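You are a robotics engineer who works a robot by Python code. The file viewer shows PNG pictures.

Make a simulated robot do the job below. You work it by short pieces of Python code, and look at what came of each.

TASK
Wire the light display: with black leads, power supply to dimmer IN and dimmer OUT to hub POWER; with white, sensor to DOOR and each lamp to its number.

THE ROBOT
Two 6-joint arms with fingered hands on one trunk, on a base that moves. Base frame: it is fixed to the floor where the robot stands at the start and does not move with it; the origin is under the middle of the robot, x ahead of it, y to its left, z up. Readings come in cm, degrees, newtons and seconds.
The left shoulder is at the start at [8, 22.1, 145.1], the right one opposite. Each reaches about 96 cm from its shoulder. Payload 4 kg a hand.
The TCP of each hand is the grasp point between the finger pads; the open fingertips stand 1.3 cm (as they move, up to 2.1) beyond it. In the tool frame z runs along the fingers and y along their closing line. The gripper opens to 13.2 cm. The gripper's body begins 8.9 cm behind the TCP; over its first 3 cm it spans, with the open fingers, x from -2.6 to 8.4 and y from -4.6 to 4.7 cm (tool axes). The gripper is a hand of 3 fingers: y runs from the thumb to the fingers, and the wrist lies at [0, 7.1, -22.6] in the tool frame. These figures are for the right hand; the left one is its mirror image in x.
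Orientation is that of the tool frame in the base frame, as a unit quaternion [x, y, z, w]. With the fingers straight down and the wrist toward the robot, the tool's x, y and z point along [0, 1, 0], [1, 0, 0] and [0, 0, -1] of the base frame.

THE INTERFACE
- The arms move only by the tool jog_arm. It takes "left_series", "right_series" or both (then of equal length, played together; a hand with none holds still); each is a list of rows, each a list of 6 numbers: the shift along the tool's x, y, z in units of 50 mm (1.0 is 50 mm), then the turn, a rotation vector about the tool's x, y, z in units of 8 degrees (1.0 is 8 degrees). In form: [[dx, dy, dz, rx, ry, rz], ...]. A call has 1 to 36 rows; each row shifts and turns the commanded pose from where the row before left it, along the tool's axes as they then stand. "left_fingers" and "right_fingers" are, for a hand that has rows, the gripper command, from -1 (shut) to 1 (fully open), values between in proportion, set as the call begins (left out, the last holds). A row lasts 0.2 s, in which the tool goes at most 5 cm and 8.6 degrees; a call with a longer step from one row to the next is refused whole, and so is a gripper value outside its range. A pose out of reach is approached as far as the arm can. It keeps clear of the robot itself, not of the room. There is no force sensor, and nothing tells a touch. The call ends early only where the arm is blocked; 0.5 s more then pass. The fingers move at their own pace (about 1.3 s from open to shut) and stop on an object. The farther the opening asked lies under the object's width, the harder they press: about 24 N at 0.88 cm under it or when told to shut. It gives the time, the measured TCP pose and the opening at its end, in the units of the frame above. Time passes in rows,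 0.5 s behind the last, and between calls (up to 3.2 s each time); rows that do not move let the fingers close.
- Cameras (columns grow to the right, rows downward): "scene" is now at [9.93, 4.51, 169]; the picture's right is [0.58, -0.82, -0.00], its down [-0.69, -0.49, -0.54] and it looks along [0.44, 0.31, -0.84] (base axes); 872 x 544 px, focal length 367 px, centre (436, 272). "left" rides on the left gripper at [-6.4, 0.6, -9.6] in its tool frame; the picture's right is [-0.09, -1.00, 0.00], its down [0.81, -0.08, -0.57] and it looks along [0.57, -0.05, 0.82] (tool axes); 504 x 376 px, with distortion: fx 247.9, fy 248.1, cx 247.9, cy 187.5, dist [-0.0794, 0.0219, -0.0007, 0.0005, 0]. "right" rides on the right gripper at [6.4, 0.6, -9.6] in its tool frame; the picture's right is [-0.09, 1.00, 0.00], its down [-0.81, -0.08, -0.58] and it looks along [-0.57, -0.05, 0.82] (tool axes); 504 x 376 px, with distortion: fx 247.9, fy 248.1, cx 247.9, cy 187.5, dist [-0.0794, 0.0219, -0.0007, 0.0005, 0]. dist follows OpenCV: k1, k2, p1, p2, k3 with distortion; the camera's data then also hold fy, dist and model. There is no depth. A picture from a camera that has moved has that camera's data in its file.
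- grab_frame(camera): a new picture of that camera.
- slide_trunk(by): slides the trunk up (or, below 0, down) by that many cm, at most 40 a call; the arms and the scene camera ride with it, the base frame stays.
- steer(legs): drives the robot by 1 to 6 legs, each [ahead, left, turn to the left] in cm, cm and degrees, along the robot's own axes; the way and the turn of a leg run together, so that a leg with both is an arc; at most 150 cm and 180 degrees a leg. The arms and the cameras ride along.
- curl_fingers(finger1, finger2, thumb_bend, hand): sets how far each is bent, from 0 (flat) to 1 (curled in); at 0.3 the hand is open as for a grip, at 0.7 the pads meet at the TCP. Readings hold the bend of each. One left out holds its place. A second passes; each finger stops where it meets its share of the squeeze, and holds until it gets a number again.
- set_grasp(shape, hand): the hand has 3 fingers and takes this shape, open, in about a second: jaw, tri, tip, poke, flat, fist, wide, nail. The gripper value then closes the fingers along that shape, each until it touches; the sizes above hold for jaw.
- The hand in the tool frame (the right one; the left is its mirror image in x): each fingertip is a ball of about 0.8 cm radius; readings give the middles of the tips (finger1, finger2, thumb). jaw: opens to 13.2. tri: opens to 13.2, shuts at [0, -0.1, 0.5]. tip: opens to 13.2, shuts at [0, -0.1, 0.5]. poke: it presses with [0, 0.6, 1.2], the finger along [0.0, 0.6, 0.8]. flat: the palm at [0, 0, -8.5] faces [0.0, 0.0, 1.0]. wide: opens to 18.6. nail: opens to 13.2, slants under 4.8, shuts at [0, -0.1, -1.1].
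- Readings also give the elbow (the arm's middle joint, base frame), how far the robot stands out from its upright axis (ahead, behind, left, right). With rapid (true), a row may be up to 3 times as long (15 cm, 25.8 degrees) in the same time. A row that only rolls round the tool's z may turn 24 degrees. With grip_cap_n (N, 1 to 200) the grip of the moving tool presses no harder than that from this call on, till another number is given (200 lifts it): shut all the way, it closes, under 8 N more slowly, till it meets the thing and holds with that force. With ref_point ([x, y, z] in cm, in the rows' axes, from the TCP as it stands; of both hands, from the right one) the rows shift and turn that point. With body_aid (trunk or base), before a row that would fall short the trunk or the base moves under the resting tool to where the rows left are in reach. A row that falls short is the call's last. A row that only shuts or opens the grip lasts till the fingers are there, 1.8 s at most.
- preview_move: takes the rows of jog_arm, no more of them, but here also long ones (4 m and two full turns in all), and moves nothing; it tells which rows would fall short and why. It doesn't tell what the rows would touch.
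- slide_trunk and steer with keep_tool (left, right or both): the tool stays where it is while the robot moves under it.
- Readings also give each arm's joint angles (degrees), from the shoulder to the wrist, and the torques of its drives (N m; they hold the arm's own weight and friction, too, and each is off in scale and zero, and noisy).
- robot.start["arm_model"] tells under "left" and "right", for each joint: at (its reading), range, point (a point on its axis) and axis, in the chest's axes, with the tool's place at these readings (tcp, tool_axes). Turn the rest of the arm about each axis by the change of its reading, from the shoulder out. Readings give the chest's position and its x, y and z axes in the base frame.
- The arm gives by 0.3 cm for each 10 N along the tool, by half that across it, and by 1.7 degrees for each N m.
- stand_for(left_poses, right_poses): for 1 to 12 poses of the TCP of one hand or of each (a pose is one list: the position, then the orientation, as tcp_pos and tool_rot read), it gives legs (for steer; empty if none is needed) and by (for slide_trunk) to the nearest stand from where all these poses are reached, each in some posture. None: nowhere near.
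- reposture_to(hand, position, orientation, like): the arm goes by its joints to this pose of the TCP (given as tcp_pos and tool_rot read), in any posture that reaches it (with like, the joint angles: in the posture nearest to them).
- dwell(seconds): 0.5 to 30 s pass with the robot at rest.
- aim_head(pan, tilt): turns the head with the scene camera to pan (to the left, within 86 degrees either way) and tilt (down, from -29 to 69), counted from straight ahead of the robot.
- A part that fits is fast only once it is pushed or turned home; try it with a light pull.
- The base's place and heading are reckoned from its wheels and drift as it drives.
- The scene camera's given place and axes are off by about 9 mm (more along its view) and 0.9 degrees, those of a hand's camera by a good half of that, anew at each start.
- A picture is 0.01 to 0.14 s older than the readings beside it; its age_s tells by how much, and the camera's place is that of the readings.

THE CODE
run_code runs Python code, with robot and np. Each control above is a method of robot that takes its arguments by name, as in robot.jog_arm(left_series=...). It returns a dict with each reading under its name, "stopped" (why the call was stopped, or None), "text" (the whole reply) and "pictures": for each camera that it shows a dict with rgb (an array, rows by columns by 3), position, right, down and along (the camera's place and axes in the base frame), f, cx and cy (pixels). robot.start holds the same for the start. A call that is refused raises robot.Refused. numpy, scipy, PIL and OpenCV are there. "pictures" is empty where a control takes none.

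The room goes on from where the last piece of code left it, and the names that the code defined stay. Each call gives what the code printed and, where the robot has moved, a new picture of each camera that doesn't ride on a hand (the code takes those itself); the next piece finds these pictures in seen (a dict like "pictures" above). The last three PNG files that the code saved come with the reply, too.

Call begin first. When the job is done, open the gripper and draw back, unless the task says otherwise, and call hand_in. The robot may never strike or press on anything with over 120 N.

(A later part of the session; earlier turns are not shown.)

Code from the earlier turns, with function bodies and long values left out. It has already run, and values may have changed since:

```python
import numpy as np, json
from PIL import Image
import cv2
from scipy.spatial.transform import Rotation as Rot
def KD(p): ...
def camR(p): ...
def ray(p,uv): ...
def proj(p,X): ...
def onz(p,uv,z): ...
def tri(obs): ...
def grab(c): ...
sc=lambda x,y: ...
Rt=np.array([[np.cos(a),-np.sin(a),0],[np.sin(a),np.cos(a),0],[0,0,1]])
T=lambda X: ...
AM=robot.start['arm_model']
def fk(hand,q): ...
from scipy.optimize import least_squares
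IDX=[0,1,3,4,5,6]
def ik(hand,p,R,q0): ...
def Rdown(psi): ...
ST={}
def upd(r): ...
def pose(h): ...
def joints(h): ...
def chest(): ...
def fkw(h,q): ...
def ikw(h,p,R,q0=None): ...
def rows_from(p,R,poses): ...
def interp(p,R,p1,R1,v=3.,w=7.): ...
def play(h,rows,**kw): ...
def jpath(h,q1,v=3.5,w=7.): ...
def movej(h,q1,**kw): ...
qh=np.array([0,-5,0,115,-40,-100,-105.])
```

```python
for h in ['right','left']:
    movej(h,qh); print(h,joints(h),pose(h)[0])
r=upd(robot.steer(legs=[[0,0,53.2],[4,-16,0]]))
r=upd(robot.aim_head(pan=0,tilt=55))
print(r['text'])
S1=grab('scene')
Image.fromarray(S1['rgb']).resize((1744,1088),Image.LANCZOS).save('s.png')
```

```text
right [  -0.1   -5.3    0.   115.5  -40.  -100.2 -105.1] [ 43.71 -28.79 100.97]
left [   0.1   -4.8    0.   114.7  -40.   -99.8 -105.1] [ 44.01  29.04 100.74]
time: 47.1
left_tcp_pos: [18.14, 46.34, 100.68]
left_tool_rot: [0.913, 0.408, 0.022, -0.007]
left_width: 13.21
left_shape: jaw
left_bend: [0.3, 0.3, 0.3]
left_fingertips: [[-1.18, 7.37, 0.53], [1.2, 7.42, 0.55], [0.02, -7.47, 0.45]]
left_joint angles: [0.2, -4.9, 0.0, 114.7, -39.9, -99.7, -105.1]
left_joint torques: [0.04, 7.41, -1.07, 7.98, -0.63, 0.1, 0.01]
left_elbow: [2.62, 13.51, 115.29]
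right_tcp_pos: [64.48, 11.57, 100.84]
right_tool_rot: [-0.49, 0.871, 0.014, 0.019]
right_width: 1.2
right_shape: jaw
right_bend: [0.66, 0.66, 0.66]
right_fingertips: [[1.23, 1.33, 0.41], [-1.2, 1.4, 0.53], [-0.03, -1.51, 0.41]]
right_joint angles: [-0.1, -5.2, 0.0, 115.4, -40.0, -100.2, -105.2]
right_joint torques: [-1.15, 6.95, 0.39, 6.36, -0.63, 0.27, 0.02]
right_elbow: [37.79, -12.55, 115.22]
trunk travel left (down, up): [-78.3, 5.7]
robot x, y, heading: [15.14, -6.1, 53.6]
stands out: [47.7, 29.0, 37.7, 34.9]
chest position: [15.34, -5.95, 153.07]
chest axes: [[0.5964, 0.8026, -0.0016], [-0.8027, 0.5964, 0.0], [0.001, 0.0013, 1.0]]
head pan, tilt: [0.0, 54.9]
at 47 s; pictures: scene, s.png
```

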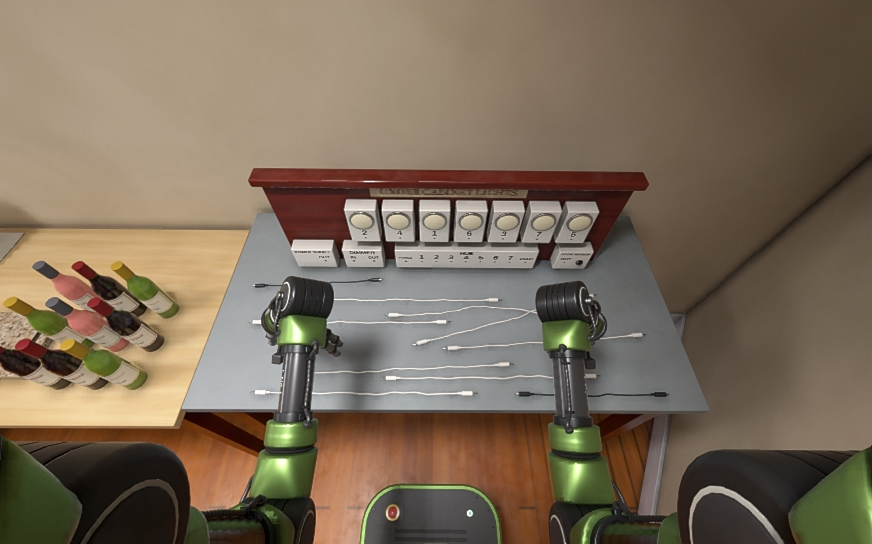

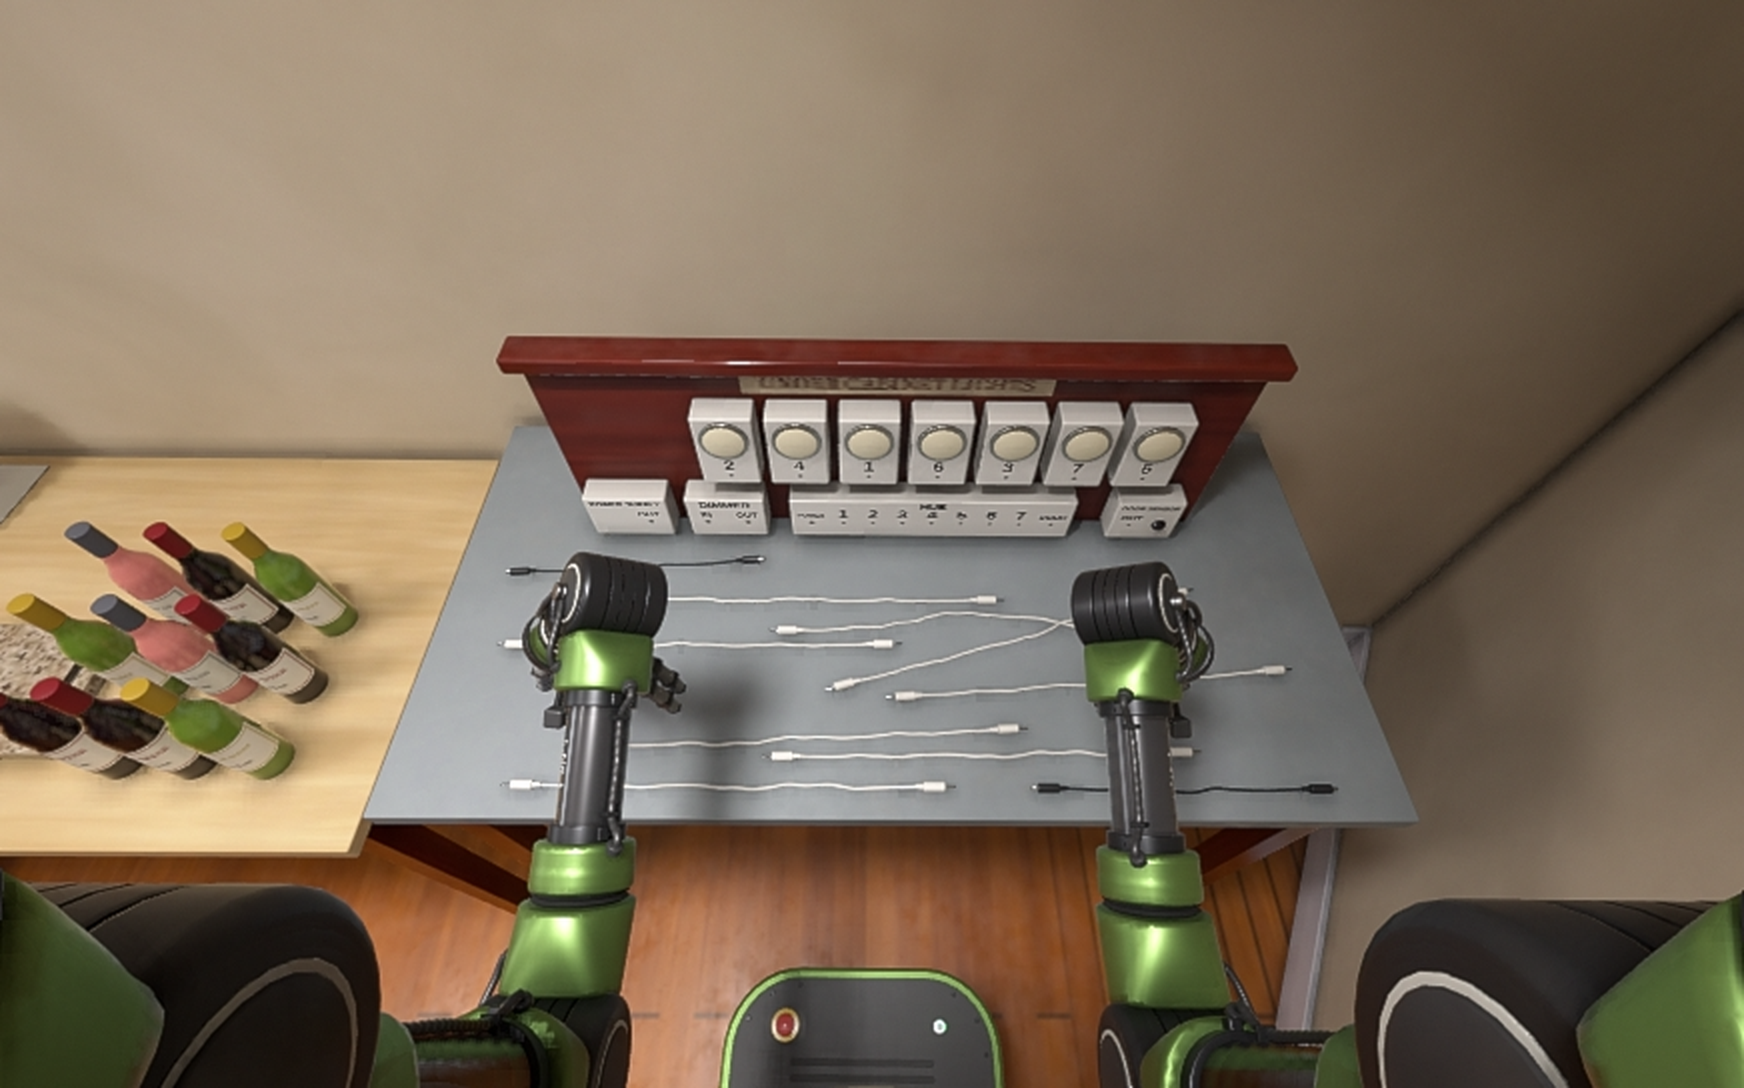

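```python
def pose(h): return Rt.T@np.array(ST[h+'_tcp_pos'],float),Rt.T@Rot.from_quat(ST[h+'_tool_rot']).as_matrix()
def chest(): return Rt.T@np.array(ST['chest position'],float),Rt.T@Rot.from_matrix(np.array(ST['chest axes']).T).as_matrix()
def grab(c):
    r=robot.grab_frame(camera=c); p=dict(r['pictures'][c])
    for k in['position','right','down','along']: p[k]=Rt.T@np.array(p[k],float)
    p['cam']=c
    if c!='scene': p['tcp']=pose(c)
    return p
SG={'right':1,'left':-1}
def Rh(h,yaw=0,tilt=0,roll=0):
    # yaw: heading of the hand's front (away from camera); tilt: lean back; roll about the front axis
    R0=Rdown(180 if h=='right' else 0)
    return Rot.from_euler('ZXY',[yaw,roll,-tilt],degrees=True).as_matrix()@R0
def check(h,P):
    q=joints(h);worst=0
    for p,R in P:
        q2,e=ikw(h,p,R,q); worst=max(worst,e)
        if np.abs(q2-q).max()>40: worst=max(worst,9)
        q=q2
    return worst,q
def movel(h,p1,R1=None,v=3.,w=7.,chk=True,**kw):
    p,R=pose(h); R1=R if R1 is None else R1; p1=np.array(p1,float)
    P=interp(p,R,p1,R1,v,w)
    if chk and len(P)>1:
        e,q=check(h,P)
        if e>0.3: raise RuntimeError('unreachable %s %.2f %s'%(h,e,q))
    return play(h,rows_from(p,R,P),**kw)
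def save(name,ps,s=2):
    ims=[cv2.resize(p['rgb'] if isinstance(p,dict) else p,None,fx=s,fy=s,interpolation=cv2.INTER_CUBIC) for p in ps]
    if len(ims)>2:
        if len(ims)%2: ims.append(ims[0]*0)
        im=np.vstack([np.hstack(ims[i:i+2]) for i in range(0,len(ims),2)])
    else: im=np.hstack(ims)
    Image.fromarray(im).save(name)
r=upd(robot.steer(legs=[[8,0,0]]));print(r['robot x, y, heading'],chest()[0])
print(Rh('right',0,30))
upd(robot.slide_trunk(by=-4))
r=upd(robot.jog_arm(left_series=[[0]*6],left_fingers=-0.8))
movel('right',(64,-38,100),Rh('right',0,30))
movel('left',(64,4,100),Rh('left',0,30))
print(joints('right'),joints('left'),pose('right'),pose('left'))
a,b=grab('left'),grab('right')
save('h.png',[a,b])
```

```text
[19.79, 0.3, 53.4] [ 12.071 -15.885 152.98 ]
[[-0.866  0.     0.5  ]
 [ 0.     1.     0.   ]
 [-0.5    0.    -0.866]]
[-12.   -6.1   0.  116.3 -45.2 -89.9 -75.4] [-16.1  -5.4   0.  115.2 -46.4 -92.5 -72.5] (array([ 64.02 , -38.116, 100.05 ]), array([[-0.865, -0.003,  0.501],
       [-0.003,  1.   ,  0.001],
       [-0.501, -0.001, -0.865]])) (array([63.877,  3.976, 99.94 ]), array([[ 0.865, -0.003,  0.501],
       [-0.003, -1.   , -0.001],
       [ 0.501, -0.   , -0.865]]))
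at 57 s; pictures: scene
```

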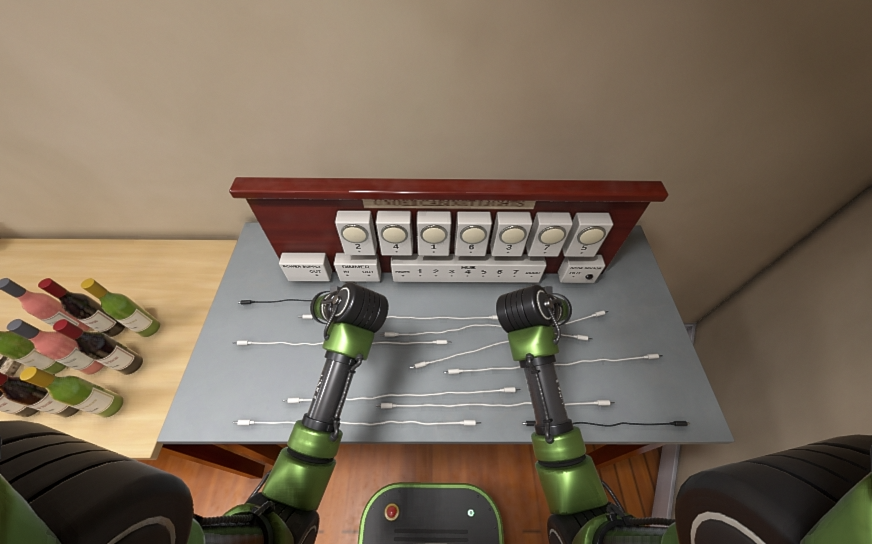

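View /workdir/runs/start0/h.png

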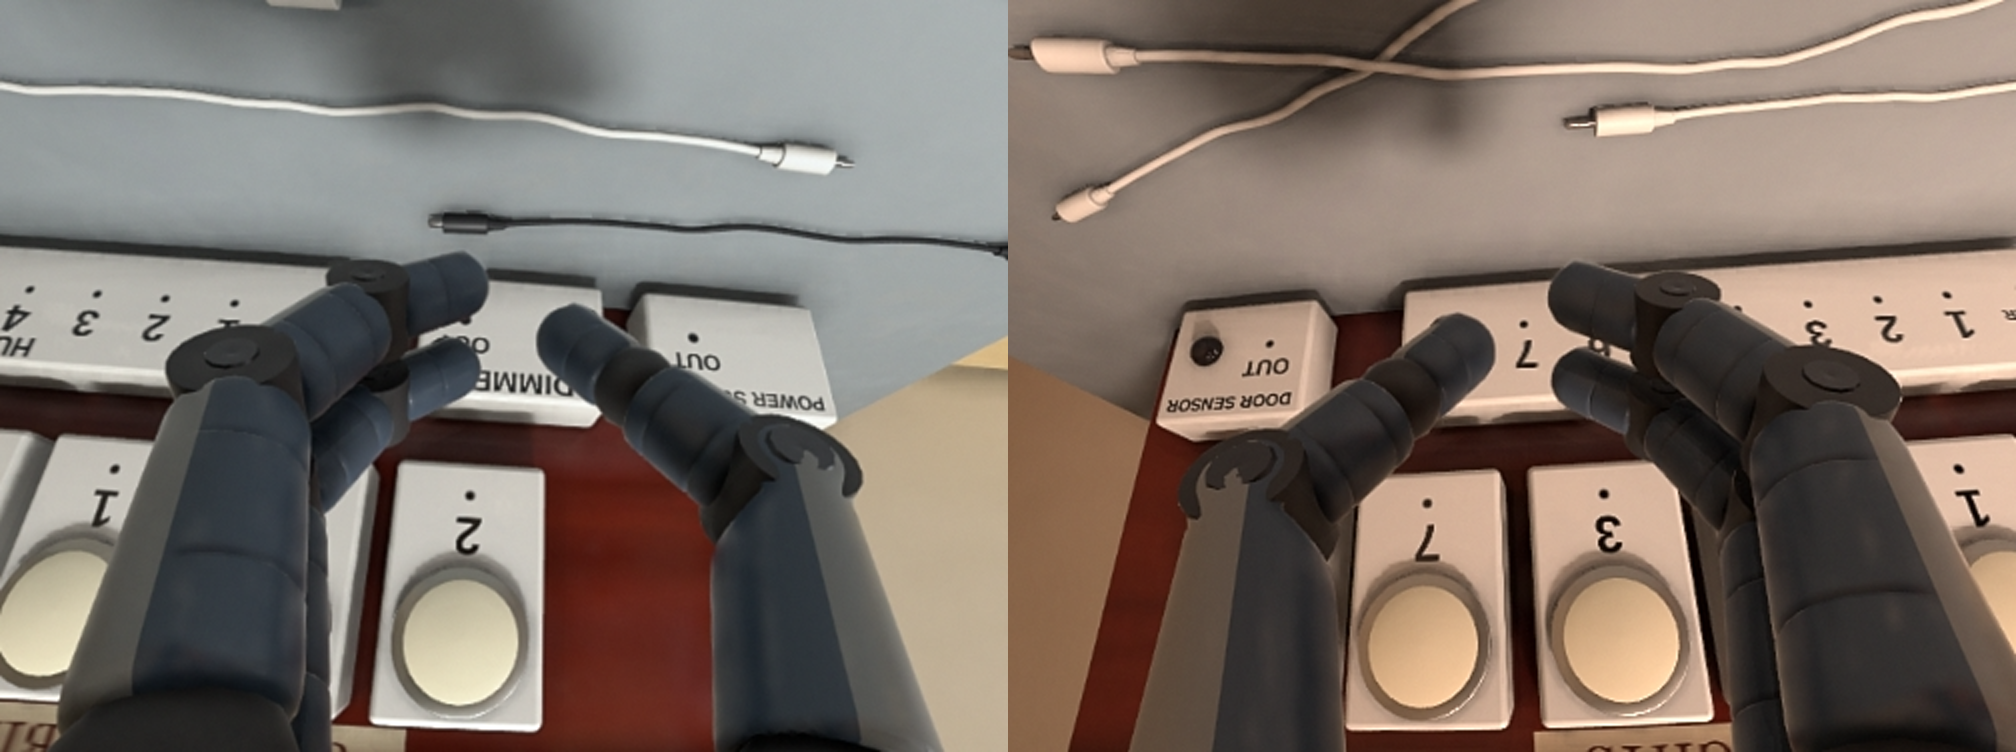

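```python
def onx(p,uv,x):
    o,d=ray(p,uv); return o+d*(x-o[0])/d[0]
for nm,p,uv in [('PS',a,(693,338)),('L2',a,(470,495)),('L1',a,(115,468)),('H1',a,(235,303)),('H4',a,(30,289)),('SEN',b,(1270-1008,343)),('H7',b,(1524-1008,325)),('L7',b,(1427-1008,503)),('L3',b,(1603-1008,494)),('H1',b,(1946-1008,295)),('L1',b,(1959-1008,468))]:
    print(nm,onx(p,(uv[0]/2,uv[1]/2),80))
CAL={'left':[],'right':[]}
for h in ['right','left']:
    play(h,[[0]*6]*3,**{h+'_fingers':1})
    s=SG[h]; yc=-17
    for (x,y,z,yaw,tilt,roll) in [(64,-21,100,0,30,0),(68,-33,98,0,25,0),(68,-26,95,-20,35,0),(66,-16,95,10,35,15),(70,-8,96,0,15,-15),(68,-4,100,15,35,0),(72,-18,95,0,5,0),(70,-20,102,-15,20,-20),(72,-30,101,15,25,10),(62,-29,100,0,30,0)]:
        try:
            movel(h,(x,yc+s*y,z),Rh(h,yaw*s,tilt,roll*s))
        except RuntimeError as e:
            print(e);continue
        upd(robot.dwell(seconds=0.5))
        CAL[h].append(grab(h))
save('h.png',CAL['right'][:4],1.5)
save('h2.png',CAL['left'][:4],1.5)
print(len(CAL['right']),len(CAL['left']),ST['time'])
```

```text
PS [80.    17.455 89.161]
L2 [80.     3.831 99.974]
L1 [ 80.    -15.202  99.996]
H1 [ 80.    -11.5    89.284]
H4 [ 80.    -24.653  89.357]
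SEN [ 80.    -53.994  89.649]
H7 [ 80.    -37.635  89.823]
L7 [ 80.    -43.488 100.309]
L3 [ 80.    -34.119 100.39 ]
H1 [ 80.    -11.319  89.845]
L1 [ 80.    -15.055 100.475]
10 10 102.5
at 102 s; pictures: scene, h.png, h2.png
```

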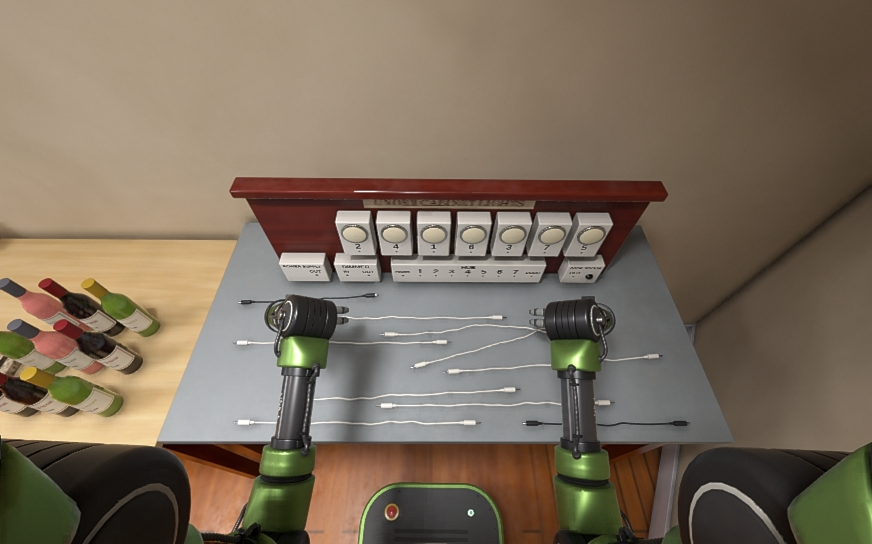

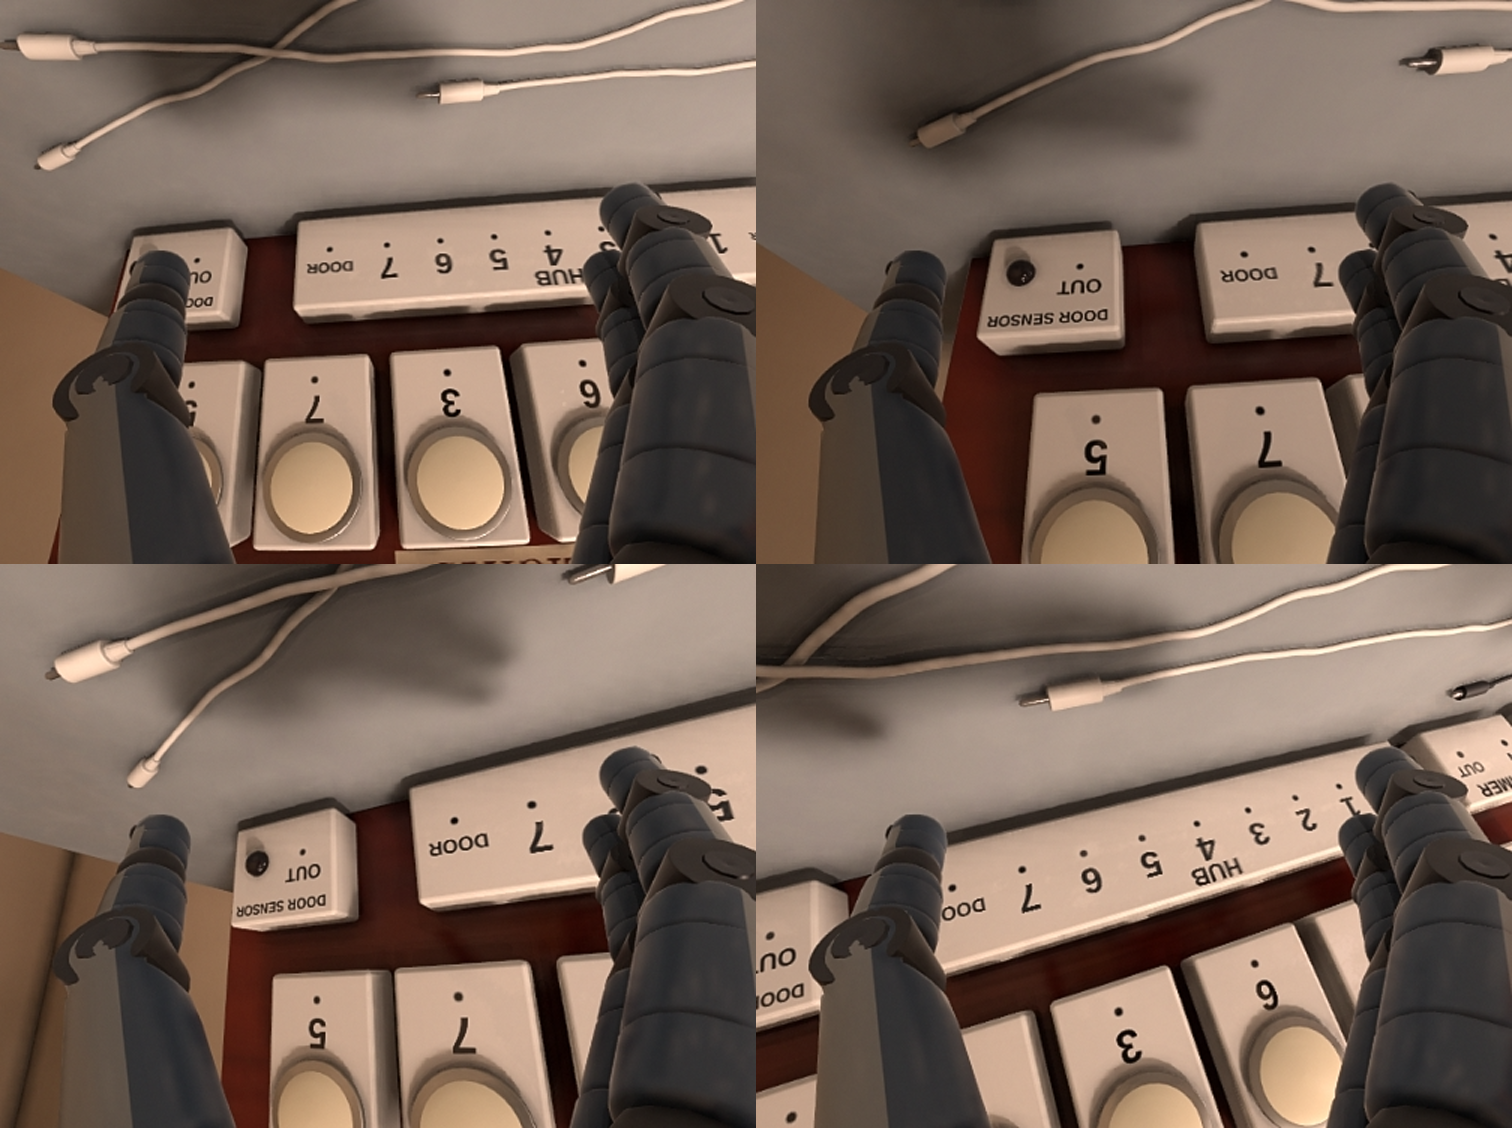

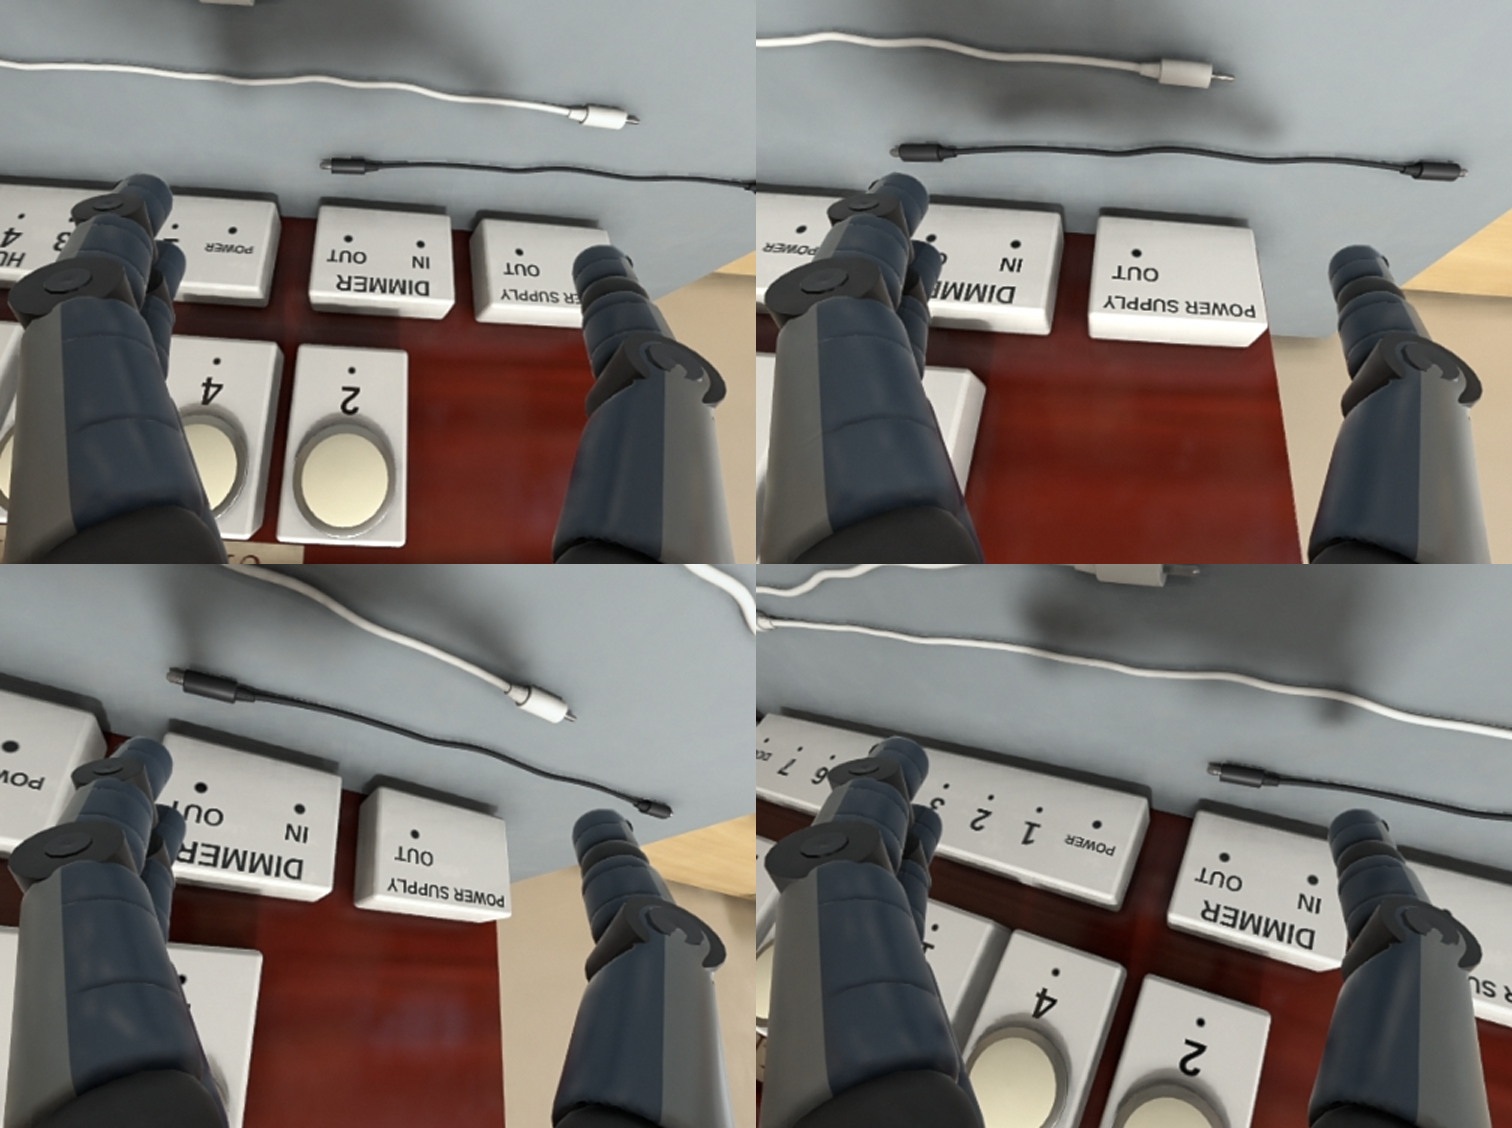

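```python
from scipy import ndimage as ndi
SOCK={'PS':(17.45,89.4),'DIN':(9.4,89.4),'DOUT':(3.7,89.4),'POW':(-6.5,89.4),'DOOR':(-42.3,89.5),'SEN':(-54,89.5)}
for i in range(1,8): SOCK['H%d'%i]=(-11.4-4.38*(i-1),89.5)
for i,n in enumerate([2,4,1,6,3,7,5]): SOCK['L%d'%n]=(3.83-9.47*i,100.2)
SOCK={k:np.array([80.,v[0],v[1]]) for k,v in SOCK.items()}
def gray(p): return p['rgb'].astype(np.float32).mean(2)
def dots(p):
    g=gray(p); bg=cv2.morphologyEx(cv2.GaussianBlur(g,(0,0),0.8),cv2.MORPH_CLOSE,np.ones((17,17),np.uint8))
    rel=g/np.maximum(bg,1); lab,n=ndi.label((rel<0.62)&(bg>70)); out=[]
    for i,sl in enumerate(ndi.find_objects(lab)):
        m=lab[sl]==i+1; A=m.sum(); hh,ww=m.shape
        if A<4 or A>220 or max(hh,ww)>2.3*min(hh,ww) or A<0.55*hh*ww: continue
        y0,y1,x0,x1=sl[0].start-2,sl[0].stop+2,sl[1].start-2,sl[1].stop+2
        if y0<1 or x0<1 or y1>g.shape[0]-1 or x1>g.shape[1]-1: continue
        sub=g[y0:y1,x0:x1]; ring=np.r_[sub[0],sub[-1],sub[:,0],sub[:,-1]]; b=np.median(ring)
        if ring.min()<0.72*b: continue
        w=np.clip((0.88*b-sub)/(0.88*b-max(sub.min(),0.35*b)+1e-3),0,1); Y,X=np.mgrid[y0:y1,x0:x1]
        out.append(((w*X).sum()/w.sum(),(w*Y).sum()/w.sum(),w.sum()))
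    return np.array(out).reshape(-1,3)
def match(p,tol,S=None):
    S=S or SOCK; D=dots(p); res={}
    if not len(D): return res
    for k,X in S.items():
        v=X-p['position']
        if v@p['along']<0.5*np.linalg.norm(v): continue
        uv=proj(p,X)[0]; d=np.linalg.norm(D[:,:2]-uv,axis=1); j=d.argmin()
        if d[j]<tol*248/(v@p['along']): res[k]=D[j,:2]
    return res
for h in CAL:
    for p in CAL[h]:
        p['m']=match(p,0.7)
    print(h,[len(p['m']) for p in CAL[h]])
    pp,RR=CAL[h][0]['tcp'];print(RR.T@(CAL[h][0]['position']-pp), RR.T@camR(CAL[h][0]))
def corrected(p,x):
    q=dict(p); Rc=Rot.from_matrix(camR(p)).as_matrix(); q['position']=p['position']+Rc@x[:3]; R2=Rc@Rot.from_rotvec(x[3:6]).as_matrix()
    q['right'],q['down'],q['along']=R2.T; return q
names=list(SOCK)
def resid(x):
    r=[];S=x[12:].reshape(-1,3)
    for hi,h in enumerate(['right','left']):
        for p in CAL[h]:
            if not p['m']: continue
            q=corrected(p,x[6*hi:6*hi+6]); ks=list(p['m'])
            r.append((proj(q,S[[names.index(k) for k in ks]])-np.array([p['m'][k] for k in ks])).ravel())
    r.append(0.02*(S-np.array([SOCK[k] for k in names])).ravel())
    return np.concatenate(r)
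x0=np.r_[np.zeros(12),np.array([SOCK[k] for k in names]).ravel()]
s=least_squares(resid,x0,loss='soft_l1',f_scale=0.7)
print(s.x[:3],np.degrees(s.x[3:6]),s.x[6:9],np.degrees(s.x[9:12]),np.sqrt(np.mean(s.fun**2)),np.median(abs(s.fun)))
for k,X in zip(names,s.x[12:].reshape(-1,3)): print(k,X,sum(k in p['m'] for h in CAL for p in CAL[h]))
i=0
for h in ['right','left']:
    for p in CAL[h]:
        n=2*len(p['m']); rr=s.fun[i:i+n].reshape(-1,2); i+=n; print(h,len(rr),rr.mean(0),rr.std(0))
```

```text
left [7, 2, 1, 10, 6, 10, 3, 3, 6, 3]
[-6.399  0.615 -9.477] [[-0.092  0.814  0.573]
 [-0.996 -0.074 -0.055]
 [-0.003 -0.576  0.817]]
right [10, 6, 5, 14, 8, 12, 7, 7, 12, 9]
[ 6.544  0.458 -9.685] [[-0.093 -0.816 -0.571]
 [ 0.996 -0.076 -0.053]
 [-0.001 -0.573  0.82 ]]
[-0.403  0.182  0.16 ] [-0.218  0.025 -0.507] [-0.324  0.396 -0.141] [-0.45   0.338 -0.028] 0.5432966965391994 0.28853454564525904
PS [79.889 17.123 89.765] 8
DIN [80.195  8.714 89.616] 4
DOUT [80.666  3.288 89.447] 1
POW [80.191 -6.891 89.741] 9
DOOR [ 80.529 -42.944  89.705] 9
SEN [ 80.747 -54.779  89.642] 9
H1 [ 80.261 -11.705  89.705] 7
H2 [ 80.289 -16.114  89.725] 10
H3 [ 80.374 -20.547  89.701] 6
H4 [ 80.438 -24.898  89.701] 10
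H5 [ 80.444 -29.303  89.704] 8
H6 [ 80.451 -33.736  89.713] 9
H7 [ 80.522 -38.128  89.696] 11
L2 [ 79.995   3.622 100.463] 7
L4 [ 80.162  -5.884 100.433] 5
L1 [ 80.145 -15.42  100.447] 4
L6 [ 80.543 -24.956 100.379] 5
L3 [ 80.439 -34.442 100.426] 6
L7 [ 80.614 -43.933 100.416] 6
L5 [ 80.717 -53.466 100.401] 7
right 10 [0.751 1.288] [0.373 0.101]
right 6 [ 0.209 -0.303] [0.102 0.092]
right 5 [-0.43  0.07] [0.146 0.126]
right 14 [1.215 0.163] [0.545 0.128]
right 8 [-0.079  0.176] [0.294 0.11 ]
right 12 [-0.097 -0.42 ] [0.241 0.309]
right 7 [-0.749  0.212] [0.399 0.28 ]
right 7 [ 0.137 -0.151] [0.363 0.324]
right 12 [-0.303 -0.303] [0.189 0.378]
right 9 [-0.557 -0.199] [0.143 0.104]
left 7 [-0.62  -0.459] [0.344 0.116]
left 2 [-0.178  0.342] [0.226 0.128]
left 1 [-0.492 -0.066] [0. 0.]
left 10 [0.503 1.051] [0.319 0.272]
left 6 [0.2   0.151] [0.161 0.127]
left 10 [-0.3   -0.247] [0.244 0.282]
left 3 [ 0.446 -0.292] [0.16  0.226]
left 3 [-0.441  0.112] [0.169 0.266]
left 6 [ 0.309 -0.316] [0.208 0.183]
left 3 [-0.265 -0.153] [0.332 0.153]
at 102 s; pictures: none, as the robot has not moved
```

```python
for h in CAL:
    for p in CAL[h]:
        pp,RR=p['tcp'];print(h,RR.T@(p['position']-pp), np.degrees(Rot.from_matrix(RR.T@camR(p)).as_rotvec()))
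r=robot.grab_frame(camera='right');print(r.keys());print(r['text'])
for i in range(4):
    r=upd(robot.dwell(seconds=0.5));p=grab('right');print(r['right_tcp_pos'],r['right_tool_rot'],p['position'],p['along'],r['right_joint angles'],r['chest position'])
```

```text
left [-6.399  0.615 -9.477] [-26.445  29.265 -91.93 ]
left [-6.449  0.678 -9.634] [-26.604  29.035 -92.131]
left [-6.493  0.648 -9.659] [-26.522  29.252 -91.986]
left [-6.697  0.554 -9.513] [-26.703  29.045 -91.951]
left [-6.526  0.622 -9.618] [-26.668  29.061 -91.927]
left [-6.345  0.695 -9.67 ] [-26.349  29.273 -92.012]
left [-6.321  0.654 -9.606] [-26.589  29.026 -92.072]
left [-6.517  0.571 -9.646] [-26.544  29.166 -91.934]
left [-6.461  0.7   -9.669] [-26.433  28.987 -91.96 ]
left [-6.383  0.714 -9.538] [-26.432  29.24  -92.093]
right [ 6.544  0.458 -9.685] [-26.441 -28.957  92.067]
right [ 6.474  0.545 -9.707] [-26.469 -29.087  92.135]
right [ 6.478  0.602 -9.743] [-26.598 -29.152  91.916]
right [ 6.412  0.467 -9.551] [-26.457 -29.257  92.021]
right [ 6.321  0.616 -9.645] [-26.596 -29.059  92.117]
right [ 6.431  0.558 -9.737] [-26.478 -29.216  91.911]
right [ 6.483  0.663 -9.767] [-26.514 -29.024  92.204]
right [ 6.372  0.381 -9.579] [-26.625 -29.022  91.908]
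right [ 6.451  0.578 -9.756] [-26.621 -29.258  91.944]
right [ 6.449  0.705 -9.733] [-26.718 -29.099  92.005]
dict_keys(['stopped', 'text', 'taken', 'pictures'])
taken
[73.92, 22.06, 100.2] [-0.431, 0.864, 0.116, 0.231] [ 51.491 -45.241 105.41 ] [ 0.906 -0.053 -0.421] [1.6, -10.4, 0.0, 120.6, -39.7, -81.5, -84.5] [20.15, 0.25, 149.19]
[73.92, 22.07, 100.19] [-0.431, 0.864, 0.116, 0.231] [ 51.491 -45.241 105.41 ] [ 0.906 -0.053 -0.421] [1.6, -10.4, 0.0, 120.6, -39.7, -81.5, -84.5] [20.16, 0.25, 149.19]
[73.92, 22.06, 100.19] [-0.431, 0.864, 0.116, 0.231] [ 51.491 -45.241 105.41 ] [ 0.906 -0.053 -0.421] [1.6, -10.4, 0.0, 120.6, -39.7, -81.5, -84.5] [20.16, 0.25, 149.19]
[73.91, 22.06, 100.19] [-0.431, 0.864, 0.116, 0.231] [ 51.491 -45.241 105.41 ] [ 0.906 -0.053 -0.421] [1.6, -10.4, 0.0, 120.6, -39.7, -81.5, -84.5] [20.16, 0.25, 149.19]
at 105 s; pictures: scene
```

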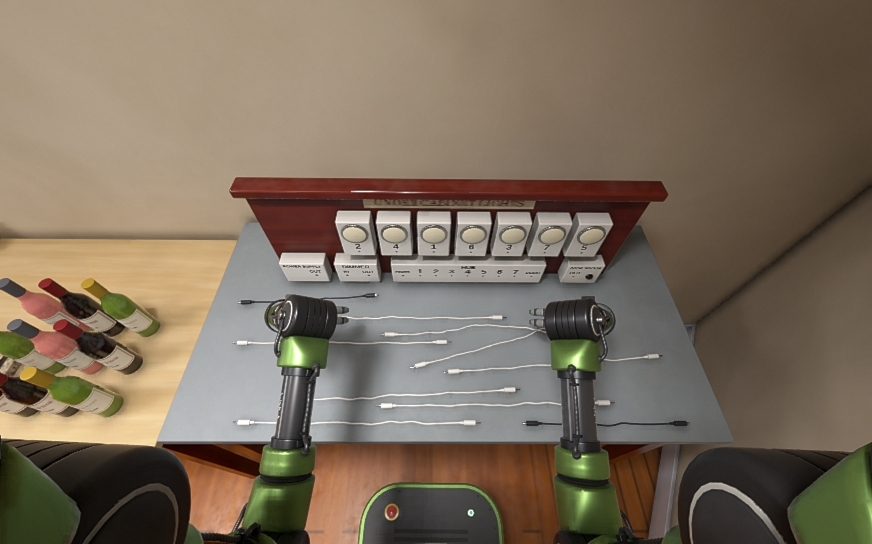

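```python
CT={}
for h in CAL:
    CT[h]=(np.mean([p['tcp'][1].T@(p['position']-p['tcp'][0]) for p in CAL[h]],0),Rot.from_matrix([p['tcp'][1].T@camR(p) for p in CAL[h]]).mean().as_matrix())
def fuse(p):
    h=p['cam'];t,Rc=CT[h];pp,RR=p['tcp'];q=dict(p)
    q['position']=(p['position']+pp+RR@t)/2
    R2=Rot.from_matrix([camR(p),RR@Rc]).mean().as_matrix();q['right'],q['down'],q['along']=R2.T;return q
CF={h:[fuse(p) for p in CAL[h]] for h in CAL}
def Sof(x):
    ys=x[16:]; return np.array([[x[12]+x[13]*(ys[i]+25),ys[i],x[15] if k[0]=='L' else x[14]] for i,k in enumerate(names)])
def resid(x):
    r=[];S=Sof(x)
    for hi,h in enumerate(['right','left']):
        for p in CF[h]:
            if not p['m']: continue
            q=corrected(p,x[6*hi:6*hi+6]); ks=list(p['m'])
            r.append((proj(q,S[[names.index(k) for k in ks]])-np.array([p['m'][k] for k in ks])).ravel())
    return np.concatenate(r)
x0=np.r_[np.zeros(12),80.4,-0.012,89.7,100.4,[SOCK[k][1] for k in names]]
for it in range(2):
    s=least_squares(resid,x0,loss='soft_l1',f_scale=0.7);x0=s.x
    print(s.x[:3],np.degrees(s.x[3:6]),s.x[6:9],np.degrees(s.x[9:12]),s.x[12:16],np.sqrt(np.mean(s.fun**2)),np.median(abs(s.fun)))
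    SOCK=dict(zip(names,Sof(s.x)))
    HE={'right':s.x[:6].copy(),'left':s.x[6:12].copy()}
    for h in CF:
        for p in CF[h]: p['m']=match(corrected(p,HE[h]),0.3)
    print([len(p['m']) for h in CF for p in CF[h]])
print({k:round(v[1],2) for k,v in SOCK.items()})
grab0=grab
def grab(c):
    p=grab0(c)
    return p if c=='scene' else corrected(fuse(p),HE[c])
CC={h:[corrected(p,HE[h]) for p in CF[h]] for h in CF}
def ortho(p,c,z,w=12,hh=8,ppc=40,ang=0):
    # top view: up=+X (rotated by ang), right=-Y
    U,V=np.meshgrid((np.arange(int(w*ppc))+.5)/ppc-w/2,(np.arange(int(hh*ppc))+.5)/ppc-hh/2)
    ca,sa=np.cos(np.radians(ang)),np.sin(np.radians(ang))
    X=np.stack([c[0]-V*ca+U*sa,c[1]-U*ca-V*sa,np.full_like(U,z)],-1).reshape(-1,3)
    uv=fproj(p,X).astype(np.float32).reshape(*U.shape,2)
    return cv2.remap(p['rgb'],uv[...,0],uv[...,1],cv2.INTER_CUBIC)
def fproj(p,X):
    K,D=KD(p);Xc=(np.atleast_2d(X)-p['position'])@camR(p);zz=np.maximum(Xc[:,2],1e-3);x=Xc[:,0]/zz;y=Xc[:,1]/zz;r2=np.minimum(x*x+y*y,3)
    f=1+D[0]*r2+D[1]*r2*r2
    return np.stack([K[0,0]*(x*f+2*D[2]*x*y+D[3]*(r2+2*x*x))+K[0,2],K[1,1]*(y*f+D[2]*(r2+2*y*y)+2*D[3]*x*y)+K[1,2]],1)
R=CC['right']
print(tri([(R[0],(417/1.5,95/1.5)),(R[1],((1400-756)/1.5,65/1.5)),(R[3],((1019-756)/1.5,(701-564)/1.5))]))
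print(tri([(R[0],(498/1.5,90/1.5)),(R[3],((1121-756)/1.5,(686-564)/1.5))]))
```

```text
[-0.447  0.182  0.163] [-0.241  0.042 -0.544] [-0.328  0.528 -0.093] [-0.139  0.303  0.003] [ 80.399  -0.01   89.692 100.413] 0.37864537199728443 0.26295297622525027
[8, 3, 3, 12, 7, 11, 4, 4, 8, 5, 10, 6, 5, 14, 8, 12, 7, 7, 12, 9]
[-0.446  0.178  0.158] [-0.247  0.047 -0.545] [-0.324  0.509 -0.108] [-0.171  0.301  0.011] [ 80.392  -0.011  89.694 100.414] 0.37003932633352143 0.2597640194402544
[8, 3, 3, 12, 7, 11, 4, 4, 8, 5, 10, 6, 5, 14, 8, 12, 7, 7, 12, 9]
{'PS': np.float64(17.14), 'DIN': np.float64(8.62), 'DOUT': np.float64(2.6), 'POW': np.float64(-6.9), 'DOOR': np.float64(-42.99), 'SEN': np.float64(-54.78), 'H1': np.float64(-11.72), 'H2': np.float64(-16.14), 'H3': np.float64(-20.57), 'H4': np.float64(-24.94), 'H5': np.float64(-29.36), 'H6': np.float64(-33.77), 'H7': np.float64(-38.17), 'L2': np.float64(3.61), 'L4': np.float64(-5.91), 'L1': np.float64(-15.42), 'L6': np.float64(-24.98), 'L3': np.float64(-34.46), 'L7': np.float64(-43.97), 'L5': np.float64(-53.49)}
(array([ 69.906, -35.613,  85.214]), [0.07118849027461031, 0.05490796137456435, 0.07217214896782001])
(array([ 69.575, -30.633,  85.694]), [0.01883088265924233, 0.018830882659258093])
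at 105 s; pictures: none, as the robot has not moved
```

```python
ZT=85.0
movel('right',(48,-62,104),Rh('right',-30,10))
movel('left',(48,28,104),Rh('left',30,10))
print(joints('right'),joints('left'))
def topview(p=None,name='top.png',c=(60,-20),w=125,hh=50,ppc=13):
    p=p or grab('scene'); im=ortho(p,c,ZT+0.4,w,hh,ppc).copy()
    for y in range(-80,50,10):
        u=int((c[1]-y+w/2)*ppc); cv2.line(im,(u,0),(u,12),(255,255,0),1);cv2.line(im,(u,im.shape[0]-12),(u,im.shape[0]),(255,255,0),1); cv2.putText(im,str(y),(u+2,24),0,0.45,(255,255,0),1)
        for x in range(40,85,10):
            v=int((c[0]-x+hh/2)*ppc); cv2.drawMarker(im,(u,v),(255,255,0),cv2.MARKER_CROSS,6,1)
    for x in range(40,85,10):
        v=int((c[0]-x+hh/2)*ppc); cv2.putText(im,str(x),(2,v+4),0,0.45,(255,255,0),1)
    Image.fromarray(im).save(name); return p
S2=topview()
for k in ['PS','H1','DOOR','SEN','L2','L5']: print(k,proj(S2,SOCK[k]))
Image.fromarray(S2['rgb']).crop((260,190,640,300)).resize((1520,440),Image.BICUBIC).save('s.png')
```

```text
[  29.9   -4.4    0.   125.7  -41.9 -106.2 -103.7] [  25.7   -5.4    0.   127.8  -43.7 -109.5 -102. ]
PS [[316.221 277.38 ]]
H1 [[420.98  276.517]]
DOOR [[534.089 275.586]]
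SEN [[576.669 275.235]]
L2 [[358.682 253.041]]
L5 [[584.881 251.263]]
at 110 s; pictures: scene, top.png, s.png
```

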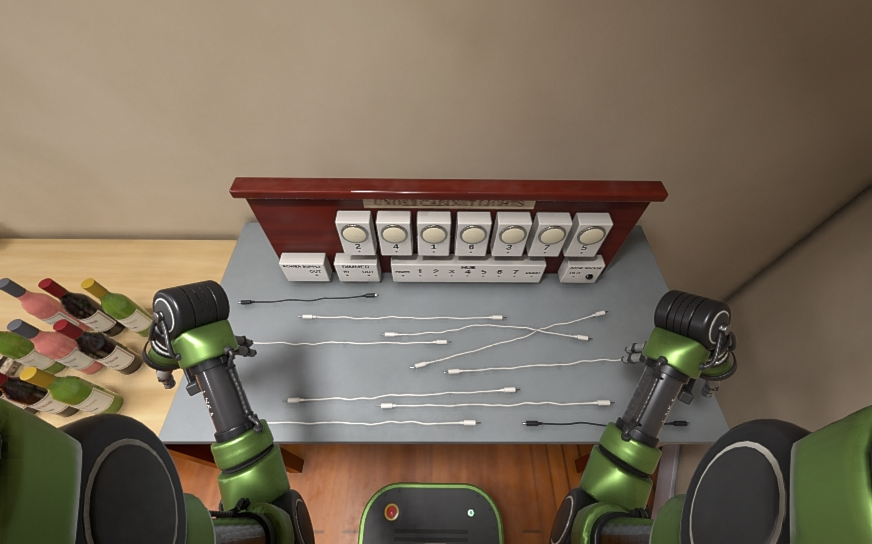

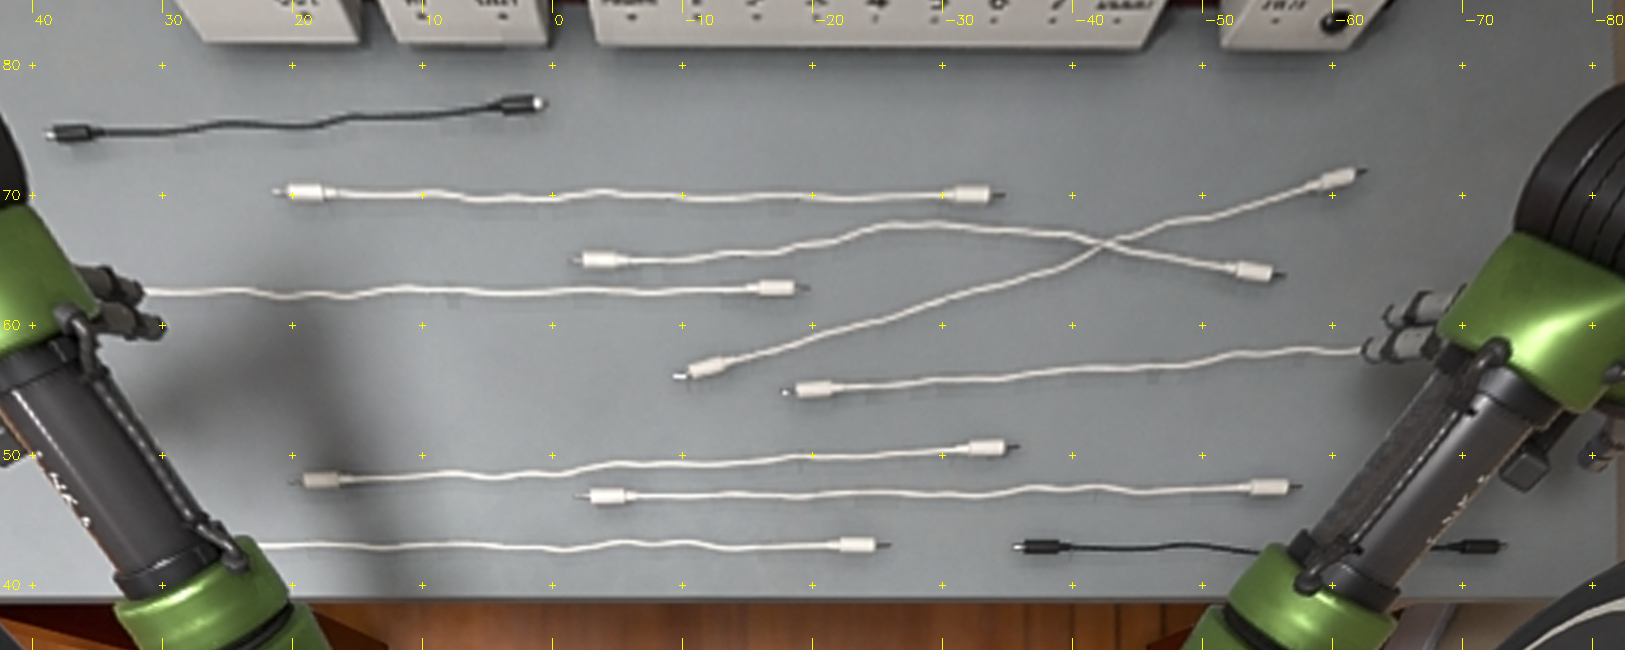

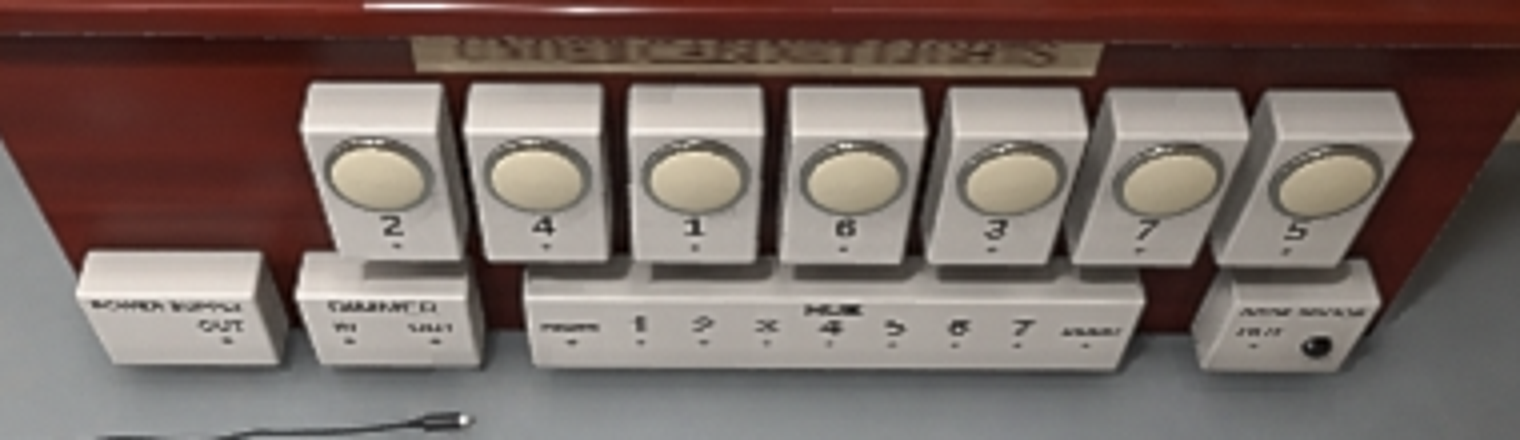

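```python
V=[]
for p,yaw,tilt in [((48,-40,96),0,0),((46,-34,91),10,0),((47,-30,91),40,0),((50,-34,90),0,0)]:
    movel('right',p,Rh('right',yaw,tilt)); upd(robot.dwell(seconds=.5)); V.append(grab('right')); print(joints('right'))
save('h.png',V,1.7)
```

```text
[ -10.4  -14.3    0.   122.1  -42.3 -110.   -93.9]
[ -23.6  -17.3    0.   116.1  -40.3 -105.7  -85.1]
[ -31.   -18.6    0.   116.9  -39.6  -90.5 -102.5]
[ -20.1   -9.8    0.   107.9  -39.5 -109.3  -79.4]
at 118 s; pictures: scene, h.png
```

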